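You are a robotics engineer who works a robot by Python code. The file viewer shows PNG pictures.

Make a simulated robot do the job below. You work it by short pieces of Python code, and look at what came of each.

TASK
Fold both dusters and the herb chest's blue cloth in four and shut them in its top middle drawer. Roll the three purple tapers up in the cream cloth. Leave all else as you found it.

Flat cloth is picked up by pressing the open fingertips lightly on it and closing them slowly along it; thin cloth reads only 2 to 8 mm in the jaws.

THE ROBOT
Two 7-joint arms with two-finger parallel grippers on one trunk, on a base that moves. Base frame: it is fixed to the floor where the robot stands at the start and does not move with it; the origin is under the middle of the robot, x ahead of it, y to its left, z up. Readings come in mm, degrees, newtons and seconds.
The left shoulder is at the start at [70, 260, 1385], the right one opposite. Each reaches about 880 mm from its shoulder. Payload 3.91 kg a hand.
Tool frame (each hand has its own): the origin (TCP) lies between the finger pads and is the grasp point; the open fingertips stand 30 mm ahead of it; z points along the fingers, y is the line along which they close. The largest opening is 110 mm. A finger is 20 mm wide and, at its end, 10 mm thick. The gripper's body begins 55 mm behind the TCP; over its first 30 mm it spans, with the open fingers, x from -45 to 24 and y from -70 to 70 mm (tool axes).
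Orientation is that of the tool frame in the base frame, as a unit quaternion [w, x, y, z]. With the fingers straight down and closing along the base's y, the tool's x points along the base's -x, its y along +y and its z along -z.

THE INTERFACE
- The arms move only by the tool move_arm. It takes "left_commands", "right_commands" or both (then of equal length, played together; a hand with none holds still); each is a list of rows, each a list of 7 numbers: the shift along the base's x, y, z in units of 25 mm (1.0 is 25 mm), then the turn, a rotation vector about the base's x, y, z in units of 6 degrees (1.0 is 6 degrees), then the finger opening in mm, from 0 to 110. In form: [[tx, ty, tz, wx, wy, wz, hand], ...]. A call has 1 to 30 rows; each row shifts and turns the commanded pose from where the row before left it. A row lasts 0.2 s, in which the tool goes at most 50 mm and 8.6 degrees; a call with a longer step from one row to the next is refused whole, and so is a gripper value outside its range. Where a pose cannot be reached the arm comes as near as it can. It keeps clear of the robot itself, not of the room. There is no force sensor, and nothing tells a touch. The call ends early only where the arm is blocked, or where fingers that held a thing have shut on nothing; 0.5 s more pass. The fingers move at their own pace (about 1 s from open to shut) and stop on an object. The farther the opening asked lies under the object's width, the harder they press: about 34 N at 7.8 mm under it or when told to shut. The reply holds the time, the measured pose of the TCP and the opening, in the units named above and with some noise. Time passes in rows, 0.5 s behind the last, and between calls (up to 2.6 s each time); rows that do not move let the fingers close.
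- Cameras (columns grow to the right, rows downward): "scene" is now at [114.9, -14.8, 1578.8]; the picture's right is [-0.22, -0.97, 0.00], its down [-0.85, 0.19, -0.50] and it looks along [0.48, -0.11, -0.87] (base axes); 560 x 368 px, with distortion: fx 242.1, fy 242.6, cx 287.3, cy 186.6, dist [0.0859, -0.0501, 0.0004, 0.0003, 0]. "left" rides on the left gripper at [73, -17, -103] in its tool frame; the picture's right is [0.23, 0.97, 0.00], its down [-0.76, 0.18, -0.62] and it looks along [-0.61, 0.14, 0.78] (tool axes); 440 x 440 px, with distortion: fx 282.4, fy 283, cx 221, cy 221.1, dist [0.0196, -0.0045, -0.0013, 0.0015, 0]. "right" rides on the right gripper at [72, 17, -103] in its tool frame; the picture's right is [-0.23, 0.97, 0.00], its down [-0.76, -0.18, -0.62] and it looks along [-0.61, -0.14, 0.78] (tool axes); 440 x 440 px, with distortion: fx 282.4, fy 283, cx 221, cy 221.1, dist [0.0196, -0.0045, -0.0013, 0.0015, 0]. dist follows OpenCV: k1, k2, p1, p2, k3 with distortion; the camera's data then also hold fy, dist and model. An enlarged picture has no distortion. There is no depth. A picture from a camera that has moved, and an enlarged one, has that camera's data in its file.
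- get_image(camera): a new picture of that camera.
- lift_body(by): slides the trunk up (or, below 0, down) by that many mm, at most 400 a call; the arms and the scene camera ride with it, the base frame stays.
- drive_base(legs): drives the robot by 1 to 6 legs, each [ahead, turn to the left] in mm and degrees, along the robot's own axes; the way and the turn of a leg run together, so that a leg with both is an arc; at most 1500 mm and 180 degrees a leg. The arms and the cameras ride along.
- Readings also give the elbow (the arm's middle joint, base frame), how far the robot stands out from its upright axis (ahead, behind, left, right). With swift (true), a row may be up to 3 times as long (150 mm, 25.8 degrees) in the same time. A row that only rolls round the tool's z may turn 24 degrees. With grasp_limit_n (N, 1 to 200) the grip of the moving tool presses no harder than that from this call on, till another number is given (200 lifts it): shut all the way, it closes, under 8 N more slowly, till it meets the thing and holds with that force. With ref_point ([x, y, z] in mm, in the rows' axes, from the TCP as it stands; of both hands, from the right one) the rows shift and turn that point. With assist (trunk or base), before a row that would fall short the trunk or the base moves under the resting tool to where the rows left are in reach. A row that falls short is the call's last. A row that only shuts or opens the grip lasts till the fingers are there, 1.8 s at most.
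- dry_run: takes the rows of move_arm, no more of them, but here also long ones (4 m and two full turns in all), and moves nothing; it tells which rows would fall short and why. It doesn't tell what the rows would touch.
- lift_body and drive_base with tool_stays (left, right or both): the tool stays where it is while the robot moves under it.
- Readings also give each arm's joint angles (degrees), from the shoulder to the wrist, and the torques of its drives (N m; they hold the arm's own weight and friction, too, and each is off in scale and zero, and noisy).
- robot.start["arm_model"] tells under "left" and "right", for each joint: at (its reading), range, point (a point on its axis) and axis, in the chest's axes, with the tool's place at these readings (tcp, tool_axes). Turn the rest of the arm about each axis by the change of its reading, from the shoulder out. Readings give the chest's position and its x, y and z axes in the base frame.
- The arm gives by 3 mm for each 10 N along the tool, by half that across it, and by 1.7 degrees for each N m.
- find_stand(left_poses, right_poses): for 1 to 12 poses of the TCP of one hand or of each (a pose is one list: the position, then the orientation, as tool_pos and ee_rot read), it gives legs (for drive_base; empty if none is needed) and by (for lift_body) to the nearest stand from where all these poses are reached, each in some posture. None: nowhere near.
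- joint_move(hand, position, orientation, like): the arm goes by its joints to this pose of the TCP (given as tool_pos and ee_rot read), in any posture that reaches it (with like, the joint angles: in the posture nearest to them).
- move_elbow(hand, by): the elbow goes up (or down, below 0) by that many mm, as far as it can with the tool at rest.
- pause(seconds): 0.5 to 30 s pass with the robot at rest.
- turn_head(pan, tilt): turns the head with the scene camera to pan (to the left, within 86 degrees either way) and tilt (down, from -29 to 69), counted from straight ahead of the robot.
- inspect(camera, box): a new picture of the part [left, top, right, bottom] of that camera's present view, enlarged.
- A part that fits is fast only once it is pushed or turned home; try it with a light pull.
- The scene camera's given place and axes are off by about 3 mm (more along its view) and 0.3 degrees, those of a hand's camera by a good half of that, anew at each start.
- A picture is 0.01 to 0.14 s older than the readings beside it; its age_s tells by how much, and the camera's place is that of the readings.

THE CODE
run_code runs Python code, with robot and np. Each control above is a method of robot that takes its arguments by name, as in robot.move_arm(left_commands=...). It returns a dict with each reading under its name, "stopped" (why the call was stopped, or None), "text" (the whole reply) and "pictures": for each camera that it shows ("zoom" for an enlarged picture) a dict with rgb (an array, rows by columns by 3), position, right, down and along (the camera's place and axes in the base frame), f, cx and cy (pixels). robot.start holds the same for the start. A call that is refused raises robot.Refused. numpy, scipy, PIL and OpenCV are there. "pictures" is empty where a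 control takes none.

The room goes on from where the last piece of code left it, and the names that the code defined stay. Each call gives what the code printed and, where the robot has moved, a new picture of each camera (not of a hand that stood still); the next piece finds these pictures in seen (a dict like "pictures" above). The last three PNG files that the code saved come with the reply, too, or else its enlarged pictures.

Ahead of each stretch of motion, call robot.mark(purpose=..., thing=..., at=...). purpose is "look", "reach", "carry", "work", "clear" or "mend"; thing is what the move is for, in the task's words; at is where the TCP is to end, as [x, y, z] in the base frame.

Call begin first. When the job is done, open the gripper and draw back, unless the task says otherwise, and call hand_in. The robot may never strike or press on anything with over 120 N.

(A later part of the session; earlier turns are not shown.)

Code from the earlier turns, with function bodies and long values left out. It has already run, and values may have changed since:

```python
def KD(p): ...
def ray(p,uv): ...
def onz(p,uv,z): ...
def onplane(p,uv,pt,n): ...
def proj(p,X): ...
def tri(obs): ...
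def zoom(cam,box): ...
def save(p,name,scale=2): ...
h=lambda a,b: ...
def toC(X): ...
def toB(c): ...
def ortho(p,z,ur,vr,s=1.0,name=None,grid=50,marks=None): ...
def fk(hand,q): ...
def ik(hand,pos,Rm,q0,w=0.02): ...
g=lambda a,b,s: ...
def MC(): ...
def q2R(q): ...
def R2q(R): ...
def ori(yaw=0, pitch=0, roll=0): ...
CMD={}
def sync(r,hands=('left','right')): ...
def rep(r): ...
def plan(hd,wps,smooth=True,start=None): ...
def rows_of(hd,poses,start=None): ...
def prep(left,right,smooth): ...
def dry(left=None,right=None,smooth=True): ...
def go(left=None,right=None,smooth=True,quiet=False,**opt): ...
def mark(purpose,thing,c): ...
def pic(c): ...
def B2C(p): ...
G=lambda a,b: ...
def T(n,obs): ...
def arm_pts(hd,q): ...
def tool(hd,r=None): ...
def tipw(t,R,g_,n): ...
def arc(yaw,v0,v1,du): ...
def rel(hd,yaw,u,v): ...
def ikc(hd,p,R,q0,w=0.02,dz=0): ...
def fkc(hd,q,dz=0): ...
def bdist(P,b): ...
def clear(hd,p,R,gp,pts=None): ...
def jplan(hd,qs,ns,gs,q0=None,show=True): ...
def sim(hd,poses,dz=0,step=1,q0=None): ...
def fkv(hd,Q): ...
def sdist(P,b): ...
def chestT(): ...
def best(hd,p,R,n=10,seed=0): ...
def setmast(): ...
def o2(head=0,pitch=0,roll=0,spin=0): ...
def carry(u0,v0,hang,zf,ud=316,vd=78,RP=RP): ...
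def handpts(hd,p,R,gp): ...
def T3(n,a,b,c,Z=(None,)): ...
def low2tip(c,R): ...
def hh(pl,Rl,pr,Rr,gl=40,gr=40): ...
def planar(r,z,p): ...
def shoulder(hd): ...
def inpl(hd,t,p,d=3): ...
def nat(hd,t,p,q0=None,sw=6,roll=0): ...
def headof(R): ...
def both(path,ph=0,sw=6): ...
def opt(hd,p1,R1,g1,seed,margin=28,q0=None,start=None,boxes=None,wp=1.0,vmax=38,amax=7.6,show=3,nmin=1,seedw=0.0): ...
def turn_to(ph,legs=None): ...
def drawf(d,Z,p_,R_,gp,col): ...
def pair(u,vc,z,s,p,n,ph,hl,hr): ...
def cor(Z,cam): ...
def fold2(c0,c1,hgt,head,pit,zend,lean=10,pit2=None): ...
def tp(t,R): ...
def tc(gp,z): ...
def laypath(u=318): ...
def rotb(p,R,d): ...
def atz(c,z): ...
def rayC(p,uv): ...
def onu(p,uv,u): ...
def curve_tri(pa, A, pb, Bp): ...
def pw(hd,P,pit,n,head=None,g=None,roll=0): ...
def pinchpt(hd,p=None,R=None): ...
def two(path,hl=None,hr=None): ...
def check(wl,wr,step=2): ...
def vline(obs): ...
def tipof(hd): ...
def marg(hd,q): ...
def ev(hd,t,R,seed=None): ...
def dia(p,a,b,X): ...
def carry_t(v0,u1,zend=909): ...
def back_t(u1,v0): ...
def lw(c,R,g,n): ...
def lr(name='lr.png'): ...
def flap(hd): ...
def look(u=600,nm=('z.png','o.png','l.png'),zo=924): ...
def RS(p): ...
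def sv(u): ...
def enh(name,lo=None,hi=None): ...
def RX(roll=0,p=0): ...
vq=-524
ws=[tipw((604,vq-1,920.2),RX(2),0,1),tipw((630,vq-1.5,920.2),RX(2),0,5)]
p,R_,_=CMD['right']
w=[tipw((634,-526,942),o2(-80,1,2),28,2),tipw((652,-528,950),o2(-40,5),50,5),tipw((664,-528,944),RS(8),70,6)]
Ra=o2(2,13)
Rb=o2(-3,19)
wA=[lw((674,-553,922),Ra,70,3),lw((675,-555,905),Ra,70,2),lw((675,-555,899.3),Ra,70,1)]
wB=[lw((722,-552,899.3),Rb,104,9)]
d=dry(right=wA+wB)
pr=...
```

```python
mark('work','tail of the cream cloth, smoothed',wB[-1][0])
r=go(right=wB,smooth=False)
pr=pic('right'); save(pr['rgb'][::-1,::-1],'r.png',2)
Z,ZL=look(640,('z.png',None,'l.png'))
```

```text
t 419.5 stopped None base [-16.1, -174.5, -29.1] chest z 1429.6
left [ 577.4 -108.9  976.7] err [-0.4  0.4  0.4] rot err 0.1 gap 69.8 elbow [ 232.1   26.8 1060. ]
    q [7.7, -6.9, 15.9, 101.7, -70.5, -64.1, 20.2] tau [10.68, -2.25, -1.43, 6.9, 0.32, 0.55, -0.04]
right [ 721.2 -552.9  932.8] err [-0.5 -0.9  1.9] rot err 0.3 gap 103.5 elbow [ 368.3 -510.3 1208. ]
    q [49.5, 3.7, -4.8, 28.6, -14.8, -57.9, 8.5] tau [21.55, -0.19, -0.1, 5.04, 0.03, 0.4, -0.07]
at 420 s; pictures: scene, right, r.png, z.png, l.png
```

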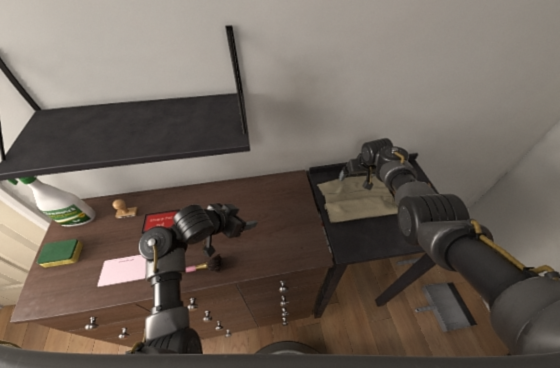

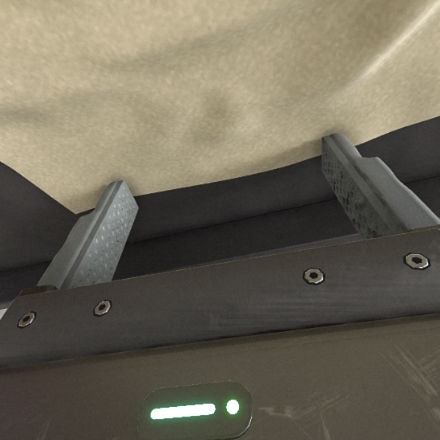

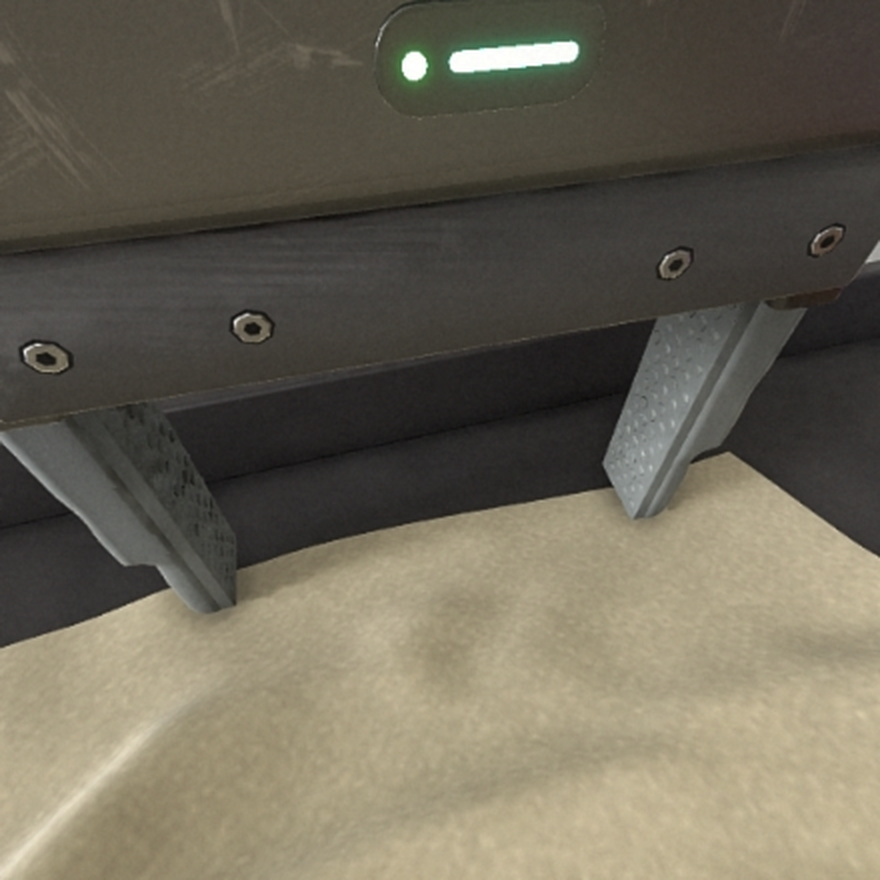

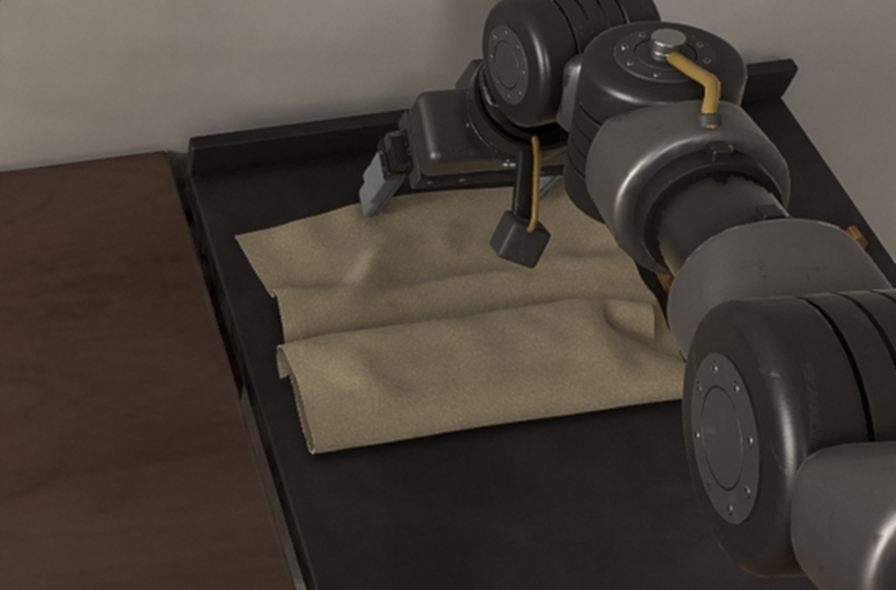

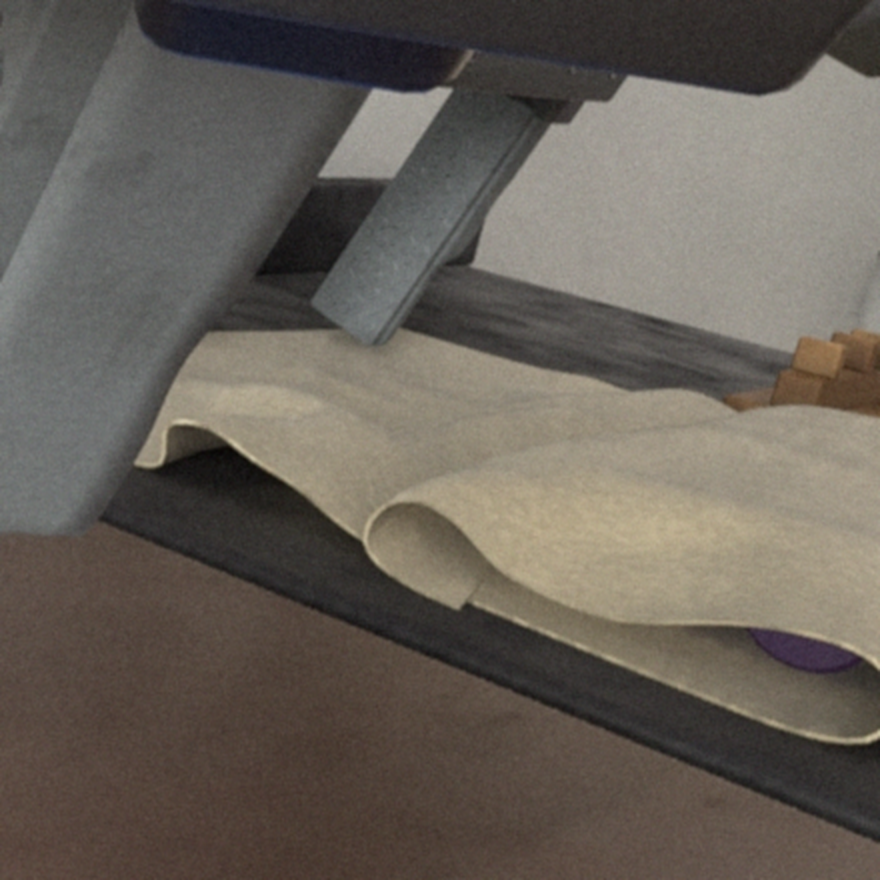

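```python
ortho(Z,912.6,(520,790),(-700,-370),3,'o.png',grid=20)
ortho(Z,903,(520,790),(-700,-370),3,'o1.png',grid=20)
```

```text
at 420 s; pictures: o.png, o1.png
```

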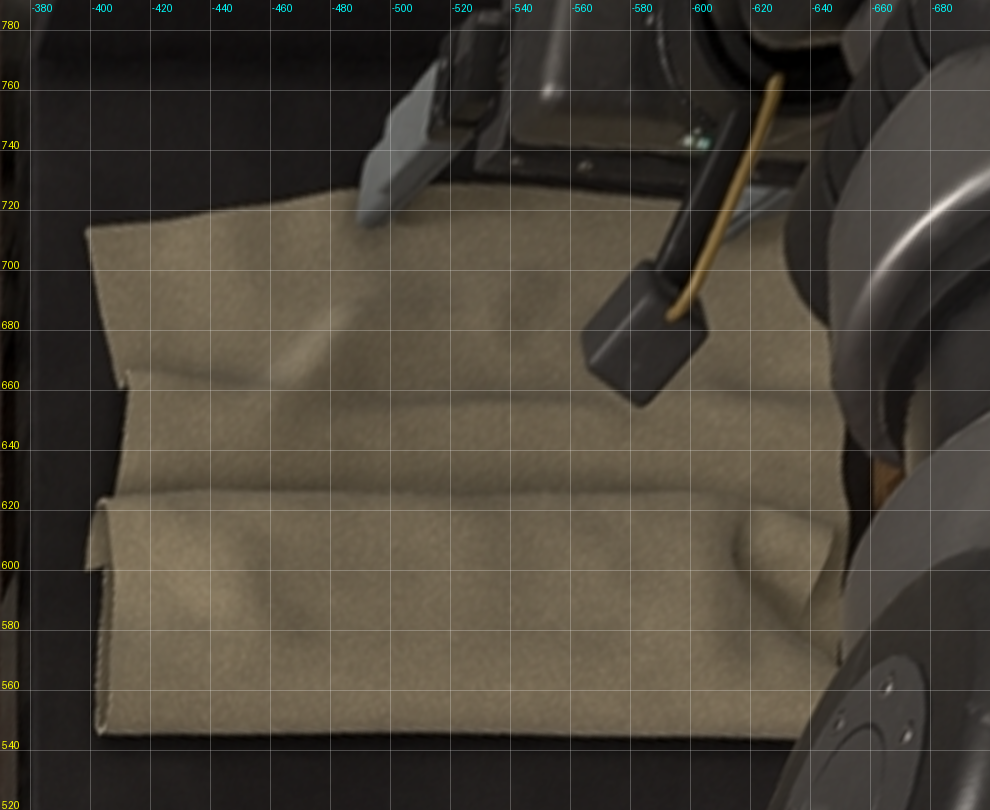

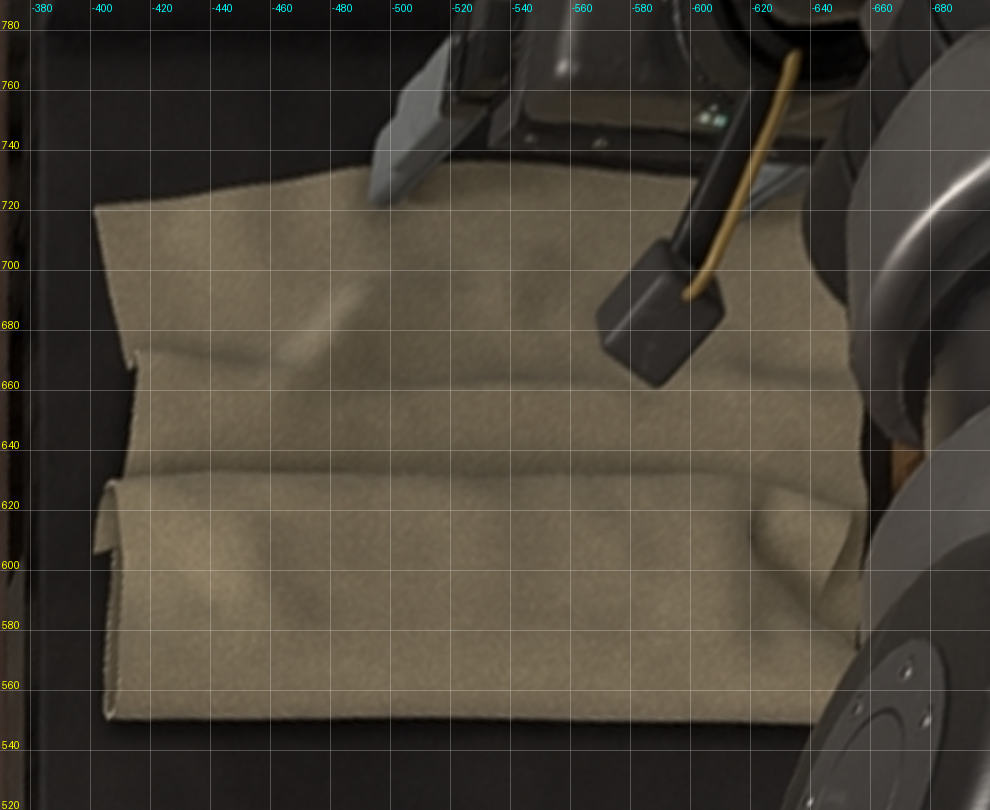

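```python
t0=tipof('right'); print(t0)
wR=[tipw(t0+[-2,1,14],o2(-3,18),102,2),tipw((670,-535,942),o2(-2,13),98,3),tipw((580,-522,940),RS(9),95,4),tipw((559,sv(559),930),RS(8),95,2),tipw((558,sv(558),920.2),RS(7.5),95,2)]
wS=[tipw((625,sv(625),920.2),RS(6),95,9),tipw((688,sv(688),920.5),RS(7),95,8)]
sim('right',plan('right',wR+wS),step=3); d=dry(right=wR+wS)
if 'every' in d['text']:
    mark('reach','roll of cream cloth',wR[-1][0])
    r=go(right=wR)
    mark('work','roll of cream cloth',wS[-1][0])
    r=go(right=wS[:1],smooth=False)
    pr=pic('right'); save(pr['rgb'][::-1,::-1],'r.png',2)
    Z,ZL=look(625,('z.png',None,'l.png'))
```

```text
[ 731.4 -552.5  902.6]
1 [ 721.3 -551.7  937.7] q [ 49.7   3.7  -4.6  29.4 -15.4 -59.4   8.7] e0 elb [ 368.4 -509.3 1209. ] side 4
4 [ 686.7 -540.6  966.2] q [ 41.5   3.1   0.1  51.3 -22.2 -77.4  12.8] e0 elb [ 334.5 -502.4 1167.3] side 33
7 [ 615.8 -526.9  970.8] q [ 30.2  -0.3   7.4  72.9 -27.6 -92.5  12.5] e0 elb [ 282.1 -473.9 1118.3] roll 11
10 [ 561.9 -520.9  965.7] q [ 23.   -3.3  11.8  84.4 -29.9 -99.7  10.2] e0 elb [ 244.8 -449.9 1093.8] roll 0
13 [ 554.1 -520.4  949.9] q [ 21.9  -2.6  11.1  83.2 -29.8 -98.3  10.7] e0 elb [ 237.4 -452.6 1090.1] roll 0
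16 [ 566.5 -520.7  950. ] q [ 23.9  -1.9   9.8  79.8 -29.1 -97.5  11.3] e0 elb [ 248.9 -458.6 1096.5] roll 0
19 [ 594.1 -521.2  950. ] q [ 28.5  -0.6   7.1  72.2 -27.5 -94.7  12.3] e0 elb [ 273.4 -470.6 1112.1] roll 0
22 [ 621.9 -521.8  950. ] q [ 33.6   0.5   4.2  63.4 -25.6 -91.3  12.8] e0 elb [ 299.3 -481.1 1131.8] roll 14
25 [ 645.  -522.3  950.1] q [ 37.8   1.2   1.8  55.9 -23.7 -87.2  12.7] e0 elb [ 319.8 -488.  1150.1] side 17
28 [ 668.5 -522.8  950.2] q [ 42.7   1.6  -0.7  46.8 -21.2 -82.3  11.9] e0 elb [ 342.3 -493.1 1173.2] side 17
30 [ 684.3 -523.1  950.3] q [ 46.7   1.6  -2.4  39.2 -19.1 -78.3  10.8] e0 elb [ 359.3 -495.  1193.1] side 17
right_commands 30 max step 26.0 mm 1.7 deg
every row is in reach
t 422.5 stopped None base [-16.1, -174.5, -29.1] chest z 1429.6
left [ 577.9 -109.3  976.4] err [ 0.1 -0.1  0.1] rot err 0.0 gap 69.8 elbow [ 232.1   26.8 1060. ]
    q [7.7, -6.9, 15.9, 101.7, -70.5, -64.1, 20.2] tau [10.43, -2.3, -1.41, 6.98, 0.35, 0.54, -0.04]
right [ 553.7 -519.9  949.7] err [-0.4  0.5 -0.2] rot err 0.4 gap 94.5 elbow [ 236.9 -452.2 1090. ]
    q [21.7, -2.7, 11.3, 83.5, -31.5, -98.3, 12.4] tau [16.2, 0.11, -1.08, 6.45, 0.0, 0.27, -0.03]
t 424.8 stopped None base [-16.1, -174.5, -29.1] chest z 1429.6
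left [ 577.5 -109.1  976.6] err [-0.3  0.2  0.3] rot err 0.0 gap 69.8 elbow [ 232.1   26.8 1060. ]
    q [7.7, -6.9, 15.9, 101.7, -70.5, -64.1, 20.1] tau [10.64, -2.16, -1.37, 6.91, 0.27, 0.54, -0.02]
right [ 621.4 -521.9  952. ] err [-0.5 -0.   2. ] rot err 0.2 gap 94.5 elbow [ 299.  -481.5 1131. ]
    q [33.5, 0.5, 4.6, 64.0, -27.1, -91.6, 14.0] tau [17.07, 0.0, -0.81, 5.23, -0.04, 0.31, -0.02]
at 425 s; pictures: scene, right, r.png, z.png, l.png
```

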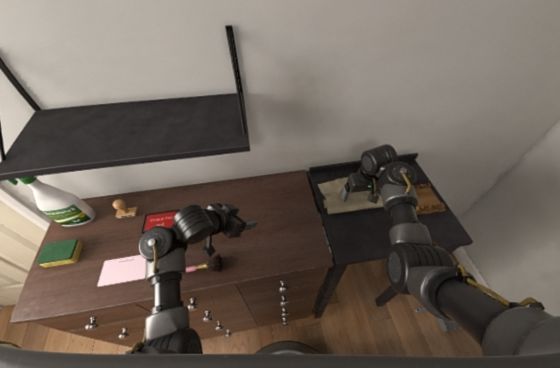

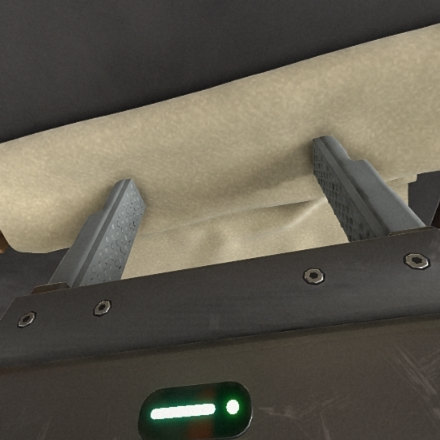

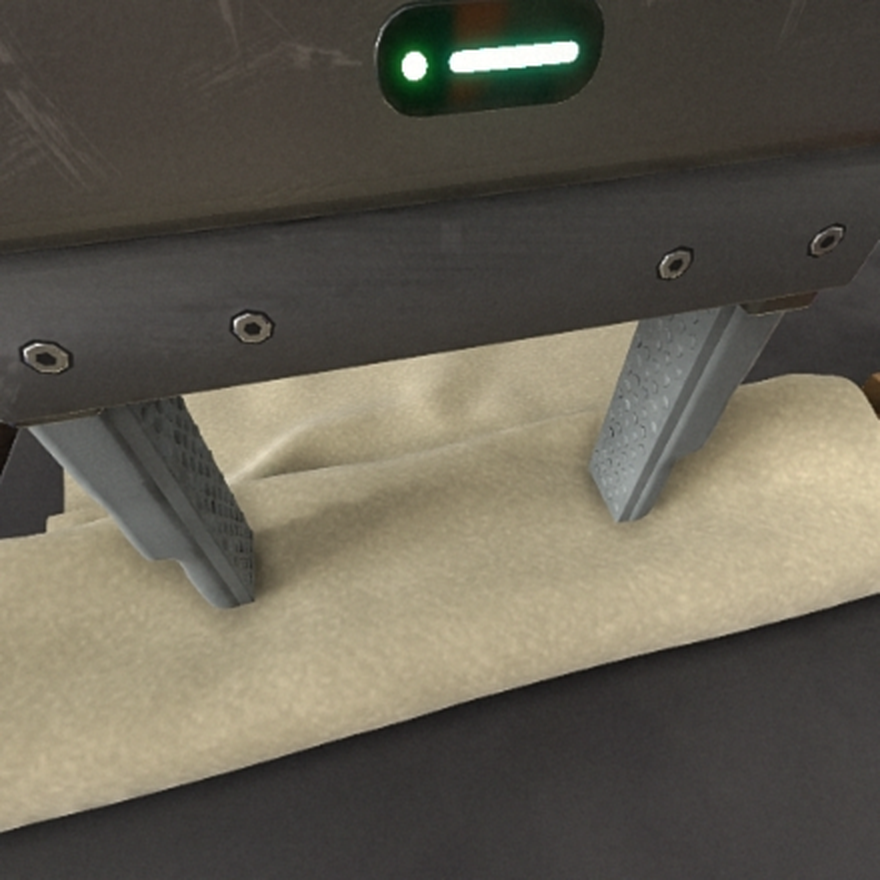

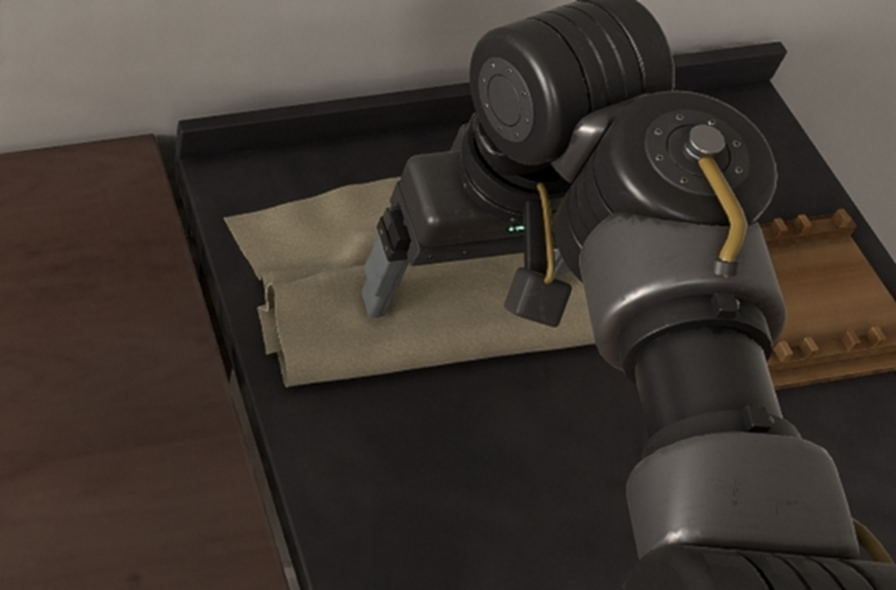

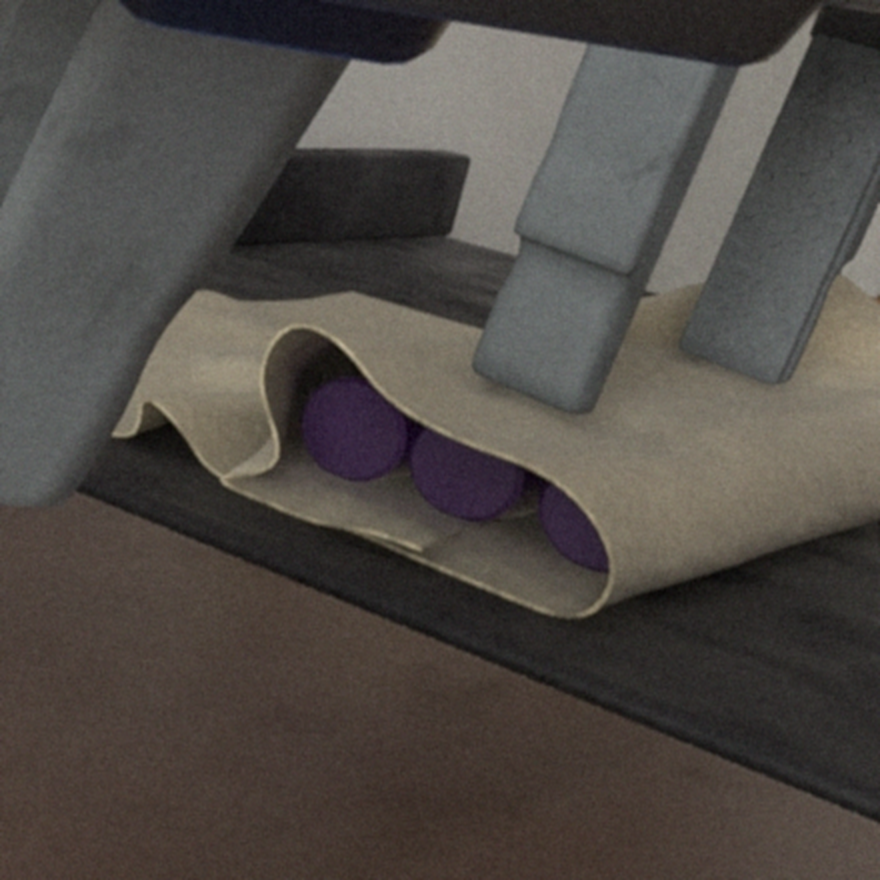

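```python
wS=[tipw((676,sv(676),920.5),RS(7),95,7)]
wR=[tipw((676,sv(676),932),RS(8),95,2),tipw((645,sv(645),938),RS(7),95,2),tipw((617,sv(617),932),RS(6),95,2)]
d=dry(right=wS+wR); assert 'every' in d['text']
r=go(right=wS,smooth=False)
Z,ZL=look(650,(None,None,'l0.png'))
mark('reach','roll of cream cloth',tp((615,sv(615),921),RS(6)))
r=go(right=wR)
pr=pic('right'); save(pr['rgb'][::-1,::-1],'r.png',2)
ortho(cor(pr,'right'),912.6,(570,740),(-680,-390),3.4,'o2.png',grid=10)
```

```text
right_commands 13 max step 18.8 mm 0.5 deg
every row is in reach
t 427.0 stopped None base [-16.1, -174.5, -29.1] chest z 1429.6
left [ 577.5 -108.9  976.5] err [-0.2  0.3  0.2] rot err 0.0 gap 69.8 elbow [ 232.1   26.8 1060. ]
    q [7.6, -6.9, 15.9, 101.7, -70.5, -64.1, 20.2] tau [10.72, -2.11, -1.42, 6.97, 0.27, 0.55, -0.01]
right [ 673.2 -522.8  952.5] err [0.8 0.1 2.2] rot err 0.2 gap 94.5 elbow [ 345.9 -494.7 1177. ]
    q [43.6, 1.8, -1.1, 45.6, -22.0, -81.6, 13.0] tau [19.69, 0.14, 0.07, 5.61, 0.01, 0.03, -0.04]
t 428.8 stopped None base [-16.1, -174.5, -29.1] chest z 1429.6
left [ 578.  -109.2  976.4] err [0.2 0.1 0.1] rot err 0.0 gap 69.8 elbow [ 232.1   26.8 1060. ]
    q [7.7, -6.9, 15.9, 101.7, -70.5, -64.1, 20.2] tau [10.1, -2.34, -1.47, 7.12, 0.4, 0.55, -0.05]
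right [ 614.1 -521.2  961.4] err [ 0.2  0.4 -0.4] rot err 0.4 gap 94.5 elbow [ 293.5 -474.9 1126. ]
    q [32.2, -0.4, 6.5, 68.1, -27.7, -94.6, 13.4] tau [20.11, 0.41, -0.88, 6.45, 0.04, 0.16, -0.01]
at 429 s; pictures: scene, right, l0.png, r.png, o2.png
```

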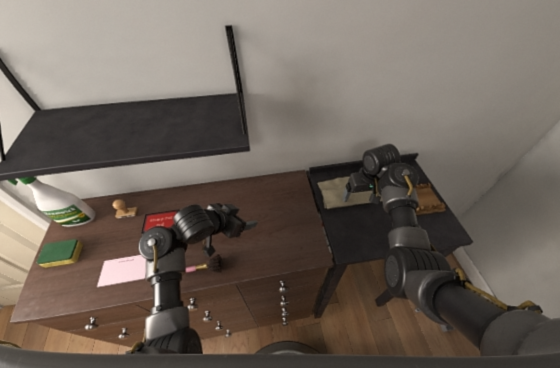

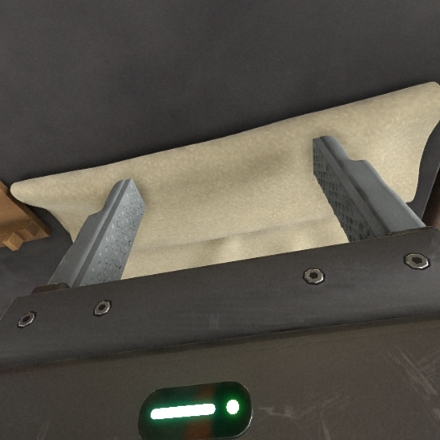

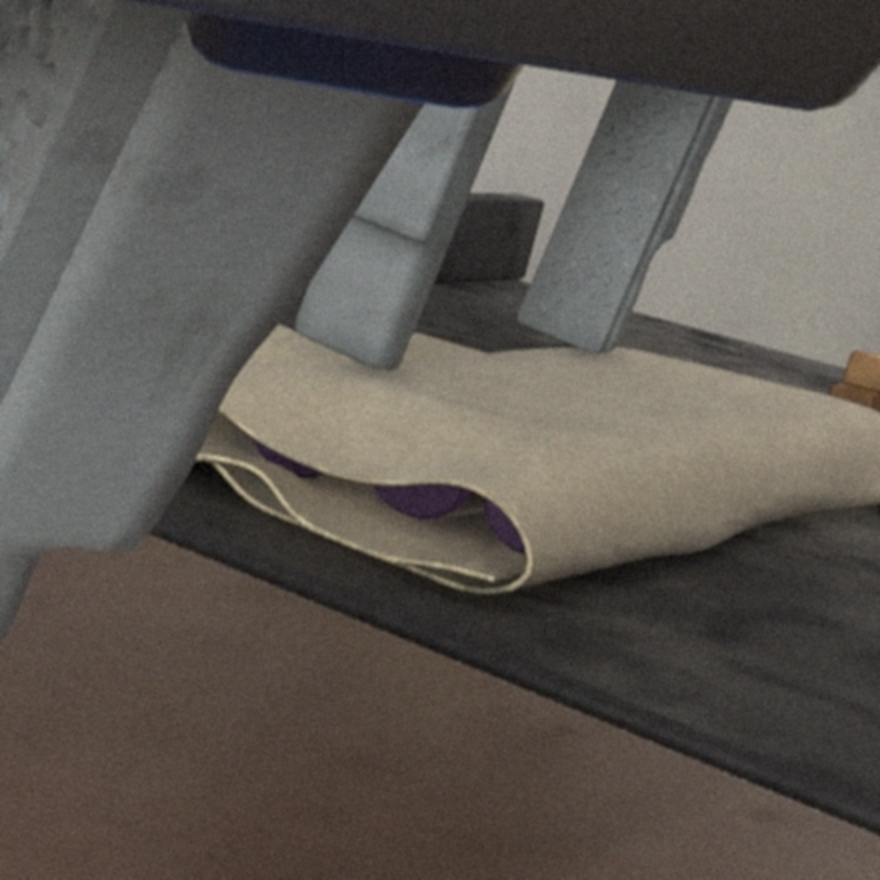

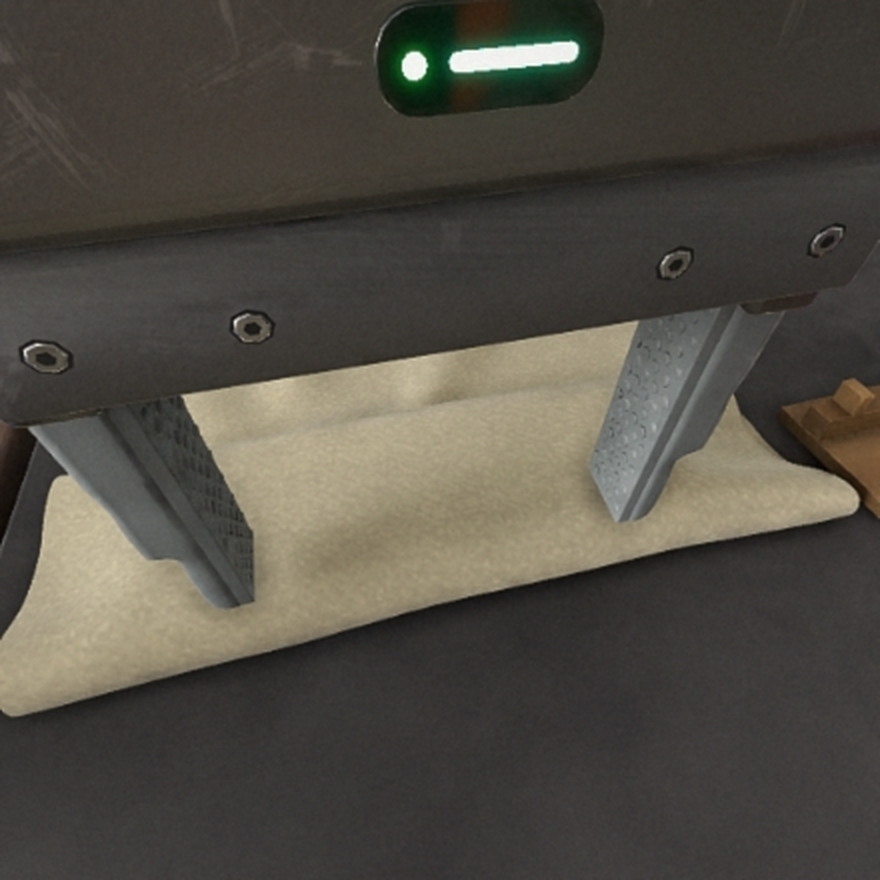

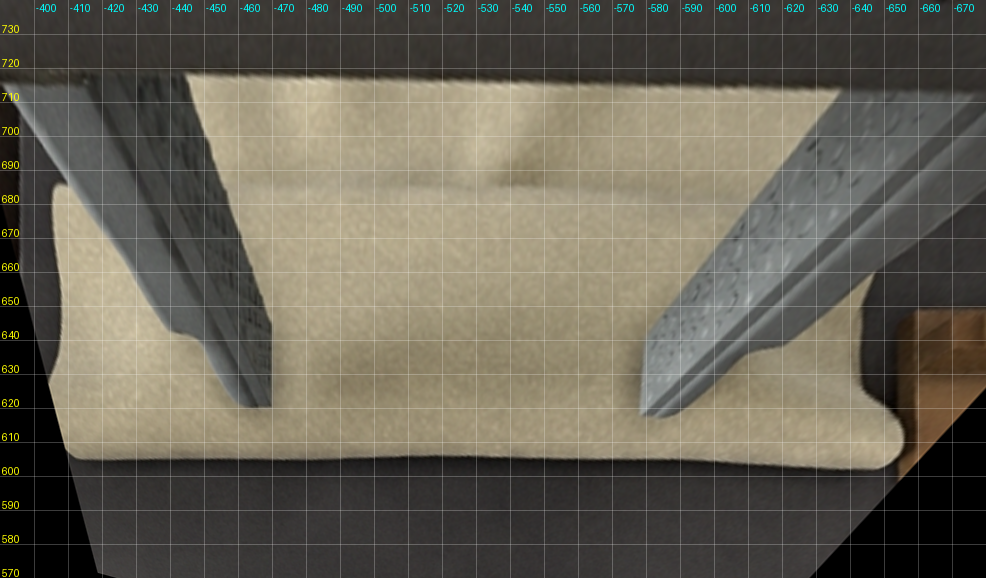

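```python
wD=[tipw((615,sv(615),920.3),RS(6),95,2)]
wS=[tipw((670,sv(670),920.6),RS(6.5),95,7),tipw((718,sv(718),921.2),RS(11),95,6)]
wR=[tipw((717,sv(717),933),RS(12),95,2),tipw((692,sv(692),938),RS(10),95,2),tipw((669,sv(669),933),RS(8),95,2)]
sim('right',plan('right',wD+wS+wR,smooth=False),step=3)
d=dry(right=wD+wS+wR,smooth=False); assert 'every' in d['text']
mark('work','roll of cream cloth',wS[-1][0])
r=go(right=wD+wS,smooth=False)
Z,ZL=look(690,('z.png',None,'l0.png'))
mark('reach','roll of cream cloth',tp((668,sv(668),921),RS(8)))
r=go(right=wR)
pr=pic('right'); 
ortho(cor(pr,'right'),912.6,(620,790),(-680,-390),3.4,'o2.png',grid=10)
```

```text
1 [ 612.9 -521.6  956. ] q [ 32.   -0.1   5.9  67.4 -27.6 -93.9  13.5] e0 elb [ 292.4 -476.8 1125.2] roll 5
4 [ 627.5 -521.9  950.2] q [ 34.5   0.8   3.8  61.9 -26.2 -90.4  13.8] e0 elb [ 304.4 -483.6 1135.5] side 17
7 [ 651.  -522.4  950.3] q [ 39.    1.4   1.2  53.8 -24.1 -86.3  13.5] e0 elb [ 325.9 -490.4 1155.3] side 17
10 [ 674.2 -522.9  950.4] q [ 43.7   1.8  -1.3  45.2 -21.5 -81.   12.6] e0 elb [ 346.8 -494.9 1177.4] side 17
13 [ 697.1 -523.4  950.6] q [ 47.9   1.7  -3.5  36.7 -18.6 -74.3  10.9] e0 elb [ 364.9 -496.5 1199.3] side 17
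16 [ 711.5 -523.7  956.5] q [ 50.2   1.5  -4.1  33.1 -17.  -70.9   9.8] e0 elb [ 374.  -496.2 1211.3] side 23
19 [ 686.8 -523.2  967.5] q [ 44.1   1.5  -0.9  47.2 -21.1 -80.8  12.1] e0 elb [ 348.9 -494.  1179.5] side 34
21 [ 664.8 -522.7  962.7] q [ 40.6   1.3   0.9  53.  -22.9 -85.4  12.6] e0 elb [ 333.7 -490.6 1162.8] side 30
right_commands 21 max step 12.3 mm 1.0 deg
every row is in reach
t 432.1 stopped None base [-16.1, -174.5, -29.1] chest z 1429.7
left [ 577.4 -108.9  976.7] err [-0.4  0.4  0.4] rot err 0.1 gap 69.8 elbow [ 232.1   26.8 1060. ]
    q [7.7, -6.9, 15.9, 101.7, -70.5, -64.1, 20.1] tau [10.53, -2.07, -1.42, 6.76, 0.33, 0.6, -0.04]
right [ 712.5 -523.9  951.9] err [ 0.3 -0.2  1.3] rot err 0.3 gap 94.5 elbow [ 380.4 -496.5 1221. ]
    q [51.9, 1.3, -4.5, 28.7, -16.0, -68.8, 9.2] tau [21.51, -0.75, 0.26, 4.76, 0.08, 0.26, -0.09]
t 434.5 stopped None base [-16.1, -174.5, -29.1] chest z 1429.6
left [ 578.  -109.2  976.3] err [0.2 0.1 0. ] rot err 0.1 gap 69.8 elbow [ 232.1   26.8 1060. ]
    q [7.7, -6.9, 15.9, 101.7, -70.5, -64.1, 20.2] tau [10.48, -2.28, -1.4, 6.92, 0.35, 0.55, -0.03]
right [ 665.3 -521.8  962.4] err [ 0.5  0.9 -0.3] rot err 0.3 gap 94.5 elbow [ 333.9 -490.5 1164. ]
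    q [40.8, 1.3, 0.8, 52.7, -23.3, -85.3, 13.4] tau [22.5, -0.2, -0.37, 6.86, 0.04, 0.22, -0.01]
at 434 s; pictures: scene, right, z.png, l0.png, o2.png
```

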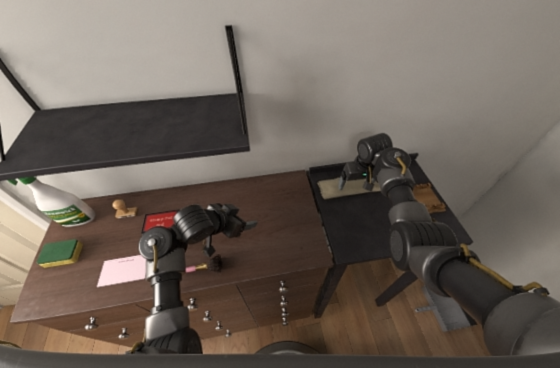

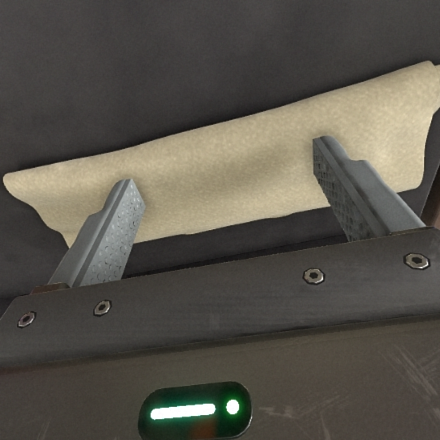

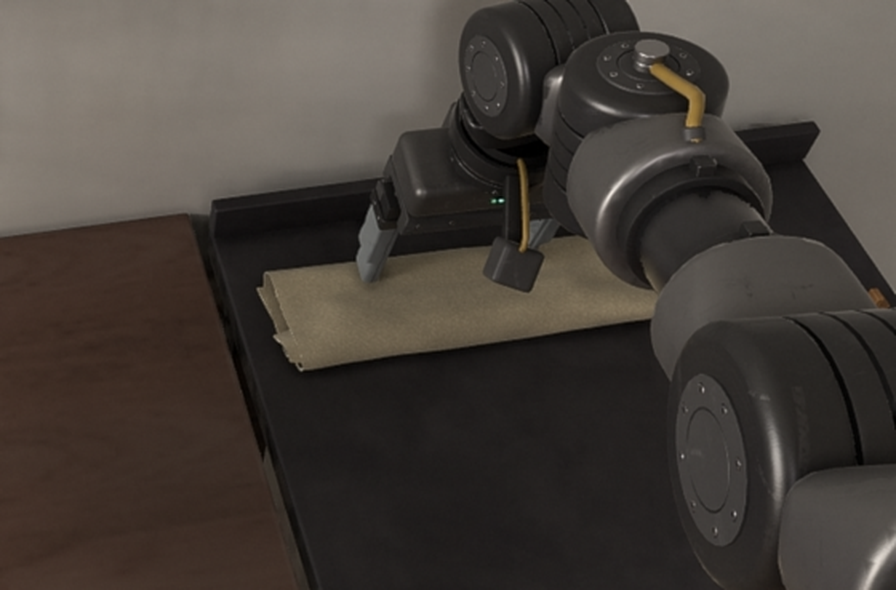

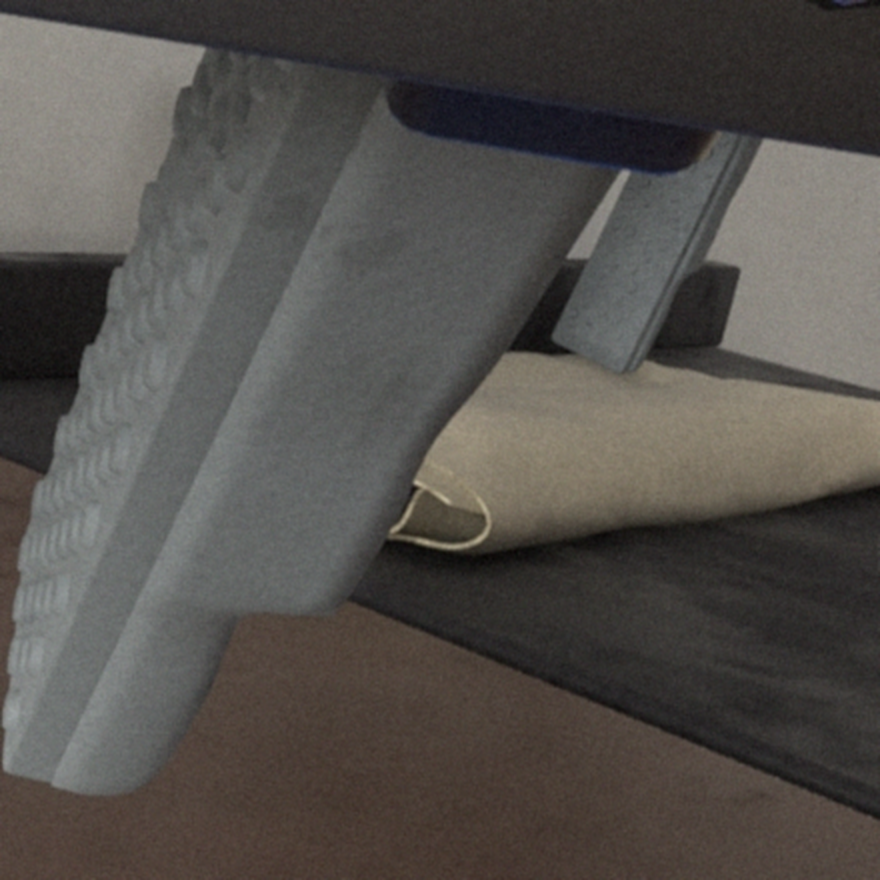

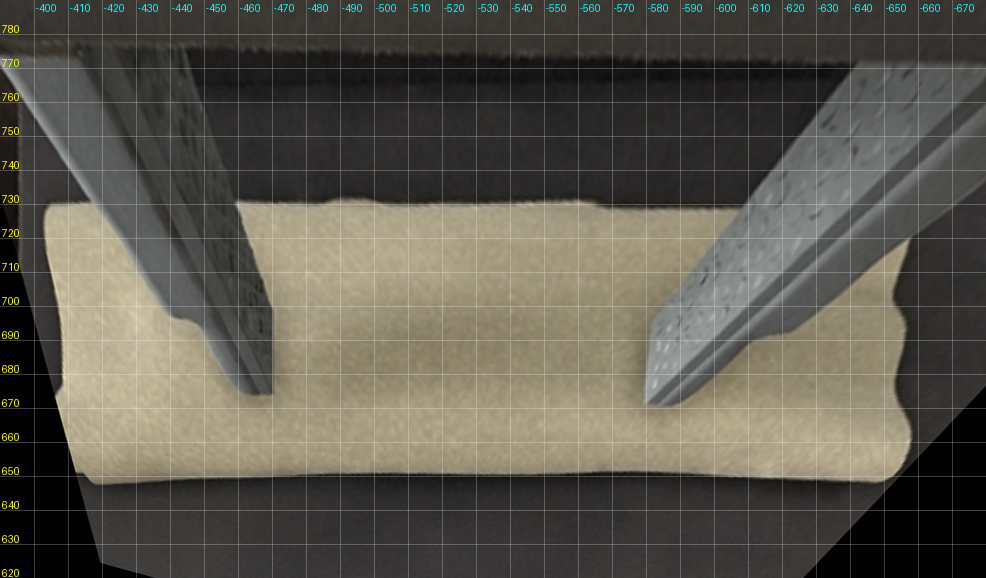

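```python
wD=[tipw((661,sv(661),927),RS(7),95,1),tipw((660,sv(660),920.8),RS(7),95,1)]
wS=[tipw((710,sv(710),921.0),RS(10.5),95,7),tipw((749,sv(749),921.8),RS(17),95,6)]
sim('right',plan('right',wD+wS,smooth=False),step=3)
d=dry(right=wD+wS,smooth=False); assert 'every' in d['text']
mark('work','roll of cream cloth',wS[-1][0])
r=go(right=wD+wS,smooth=False)
Z,ZL=look(720,('z.png',None,'l0.png'))
pr=pic('right'); 
ortho(cor(pr,'right'),912.6,(660,810),(-680,-390),3.4,'o2.png',grid=10)
```

```text
1 [ 657.3 -522.6  956.8] q [ 39.8   1.4   1.2  53.5 -23.8 -86.1  13.3] e0 elb [ 329.9 -490.6 1159. ] side 24
4 [ 670.1 -522.8  950.6] q [ 42.    1.8  -0.8  48.2 -22.1 -81.7  12.8] e0 elb [ 339.7 -493.9 1169.5] side 17
7 [ 690.8 -523.3  950.5] q [ 46.1   1.8  -2.8  40.4 -19.6 -76.2  11.5] e0 elb [ 357.1 -496.2 1189.5] side 17
10 [ 710.5 -523.7  950.5] q [ 50.2   1.5  -4.4  32.  -16.7 -69.7   9.6] e0 elb [ 373.9 -496.1 1211.2] side 17
13 [ 728.3 -524.1  950.5] q [ 53.5   1.   -5.3  24.7 -13.7 -62.5   7.2] e0 elb [ 386.6 -494.3 1229.5] side 17
15 [ 740.2 -524.3  950.5] q [ 57.3   0.   -4.6  16.1 -10.  -55.9   3.3] e0 elb [ 399.9 -490.9 1251.1] side 17
right_commands 15 max step 9.5 mm 1.1 deg
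every row is in reach
t 438.0 stopped None base [-16.1, -174.5, -29.1] chest z 1429.5
left [ 577.8 -109.   976.8] err [-0.   0.3  0.5] rot err 0.1 gap 69.8 elbow [ 232.1   26.8 1060. ]
    q [7.7, -6.9, 15.9, 101.8, -70.6, -64.1, 20.2] tau [10.04, -2.0, -1.7, 6.72, 0.4, 0.62, -0.06]
right [ 742.4 -523.6  952.8] err [2.2 0.7 2.3] rot err 0.4 gap 94.5 elbow [ 408.2 -487.9 1266. ]
    q [59.8, -0.5, -4.3, 10.9, -8.1, -53.5, 1.7] tau [21.23, 0.14, -0.28, 4.17, -0.12, 0.07, 0.03]
at 438 s; pictures: scene, right, z.png, l0.png, o2.png
```

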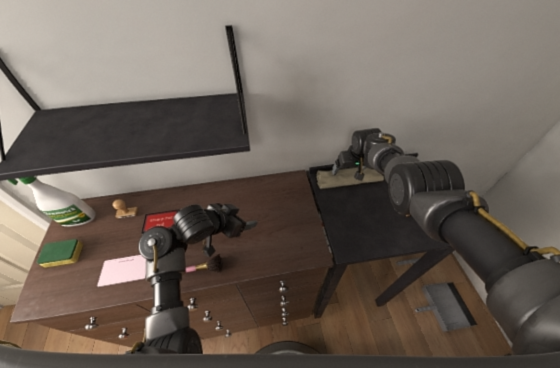

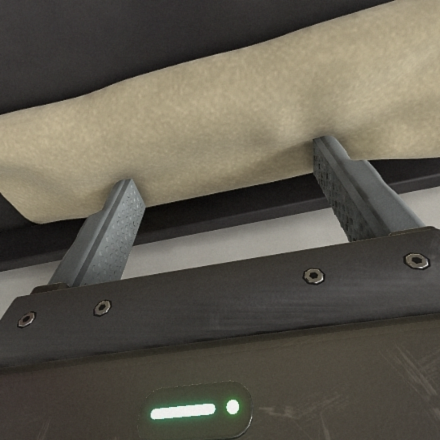

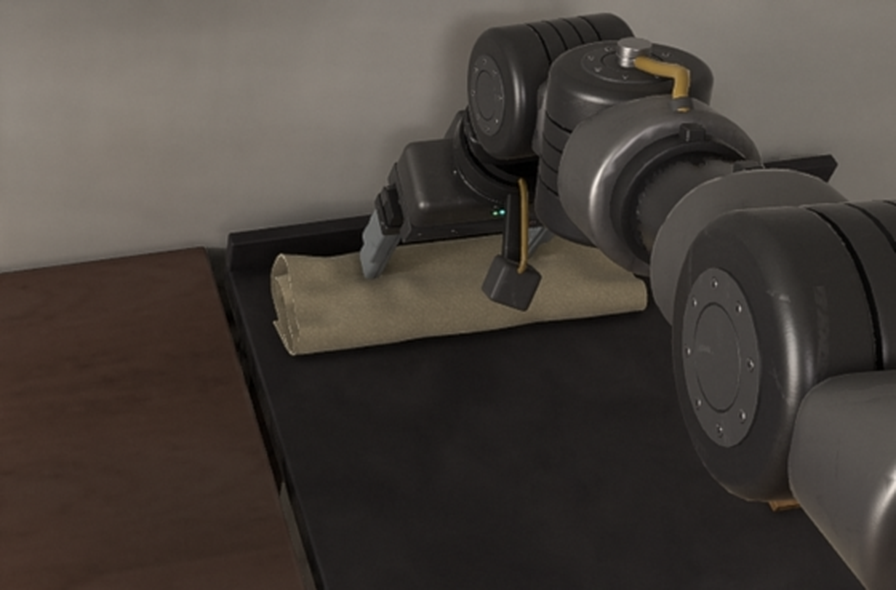

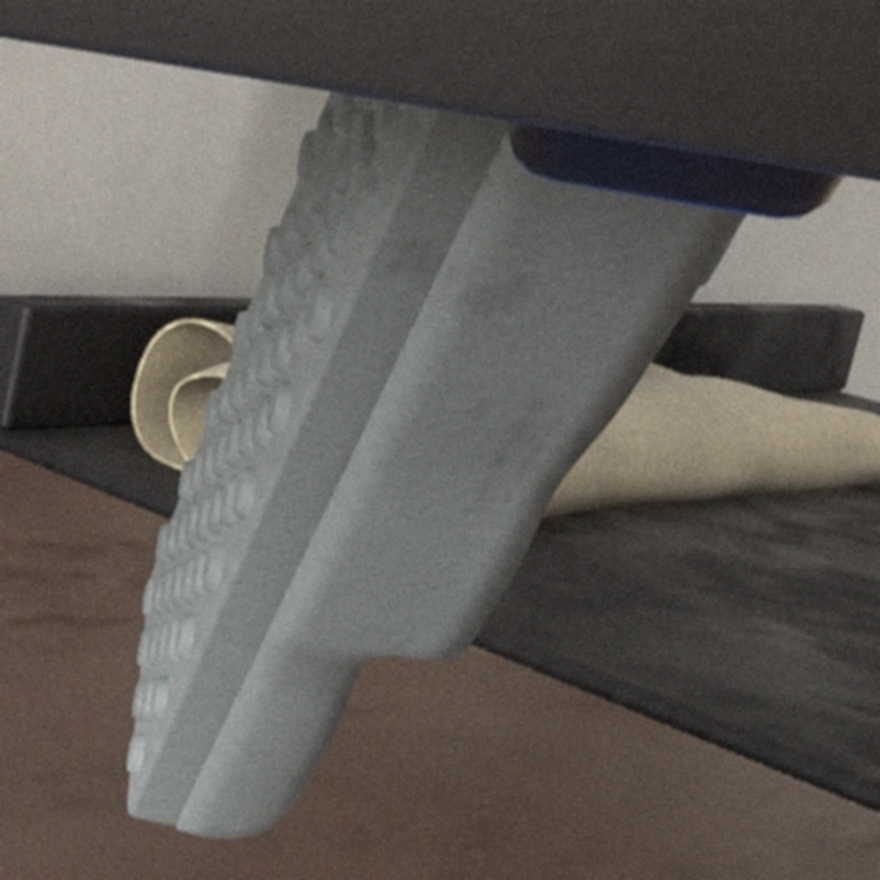

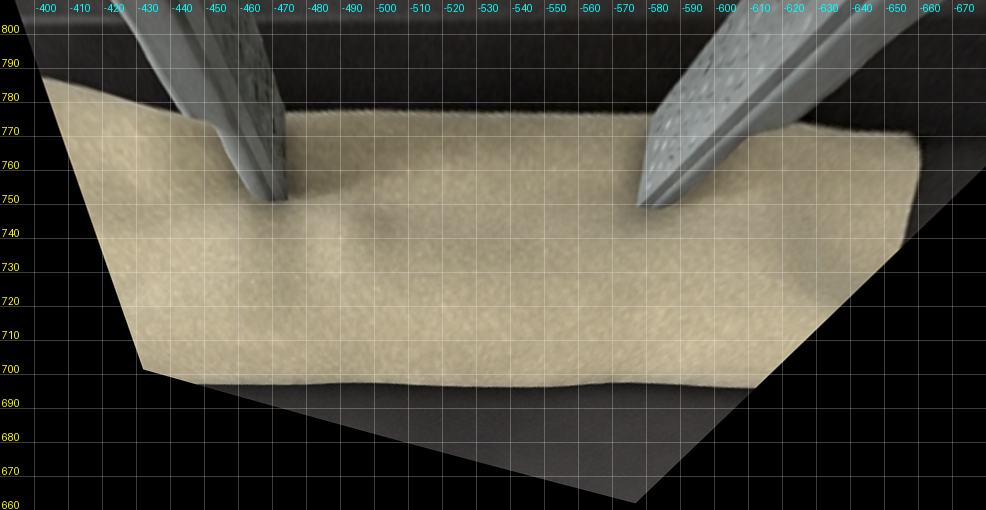

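```python
t0=tipof('right')
wr=[tipw(t0+[-2,0,16],RS(18),95,2),tipw((690,-527,965),RS(18),95,3),tipw((500,-560,1010),o2(-6,30),95,7)]
hl=headof(CMD['left'][1]); print(hl,tipof('left'))
wl=[(None,None,70,2),tipw((535,-135,990),o2(-55,43),70,10)]
sim('left',plan('left',wl),step=4); sim('right',plan('right',wr),step=3)
d=dry(left=wl,right=wr)
if 'every' in d['text']:
    mark('clear','roll of cream cloth',wr[-1][0])
    r=go(left=wl,right=wr)
    ps=pic('scene'); save(ps,'s.png',2)
    Z,ZL=look(730,('z.png',None,'l.png'))
```

```text
-47.29635798618847 [ 591.3 -124.1  954. ]
1 [ 577.8 -109.3  976.3] q [  7.7  -6.9  15.8 101.6 -70.3 -64.1  20. ] e0 elb [ 231.7   27.3 1060.3] brush 39
5 [ 572.3 -110.2  979.9] q [  8.4  -6.3  16.4 101.9 -76.1 -63.1  23.6] e0 elb [ 236.8   30.6 1060.9] brush 42
9 [ 549.7 -113.9  994.6] q [  7.7   1.5   7.  107.4 -81.  -57.8  38.7] e0 elb [ 241.9   77.5 1058.9] brush 55
12 [ 523.3 -118.2 1011.9] q [  7.8  10.3  -3.8 114.6 -81.  -53.4  52.4] e0 elb [ 250.7  128.1 1064.4] brush 72
1 [ 739.5 -524.3  958.2] q [ 54.1   0.5  -4.3  24.3 -11.5 -60.4   4.8] e0 elb [ 388.6 -491.8 1232.8] lip 19
4 [ 704.8 -525.6  985. ] q [ 42.    1.2  -0.2  53.2 -17.6 -76.8   8.5] e0 elb [ 339.6 -490.4 1169.3] side 51
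7 [ 633.4 -531.5 1007.9] q [ 28.2  -1.1   7.8  81.5 -22.4 -88.5   7.9] e0 elb [ 272.6 -467.3 1110.9] roll 53
10 [ 549.8 -545.4 1026.6] q [ 16.7  -7.6  19.4 104.4 -25.8 -93.8   0.5] e0 elb [ 210.4 -418.9 1077.7] roll 60
12 [ 485.1 -558.4 1036. ] q [ 10.1 -14.5  27.3 118.  -15.9 -95.1 -18.1] e0 elb [ 174.  -370.8 1070.4] roll 76
left_commands 12 max step 11.6 mm 0.8 deg
right_commands 12 max step 34.2 mm 1.8 deg
every row is in reach
t 441.8 stopped None base [-16.1, -174.5, -29.1] chest z 1430.6
left [ 522.5 -118.  1012.4] err [-0.8  0.2  0.5] rot err 0.4 gap 69.8 elbow [ 248.3  117.1 1064. ]
    q [7.6, 8.5, -1.7, 114.6, -83.8, -54.5, 52.5] tau [9.47, 0.09, 1.15, 6.31, 0.99, 0.35, -0.05]
right [ 485.5 -558.7 1035.5] err [ 0.5 -0.3 -0.5] rot err 0.1 gap 94.5 elbow [ 203.  -735.1 1241. ]
    q [40.1, 49.7, -52.5, 115.4, -72.5, -50.1, 125.9] tau [15.27, 7.52, 6.57, 2.65, 0.66, -0.1, -0.01]
at 442 s; pictures: scene, right, left, s.png, z.png, l.png
```

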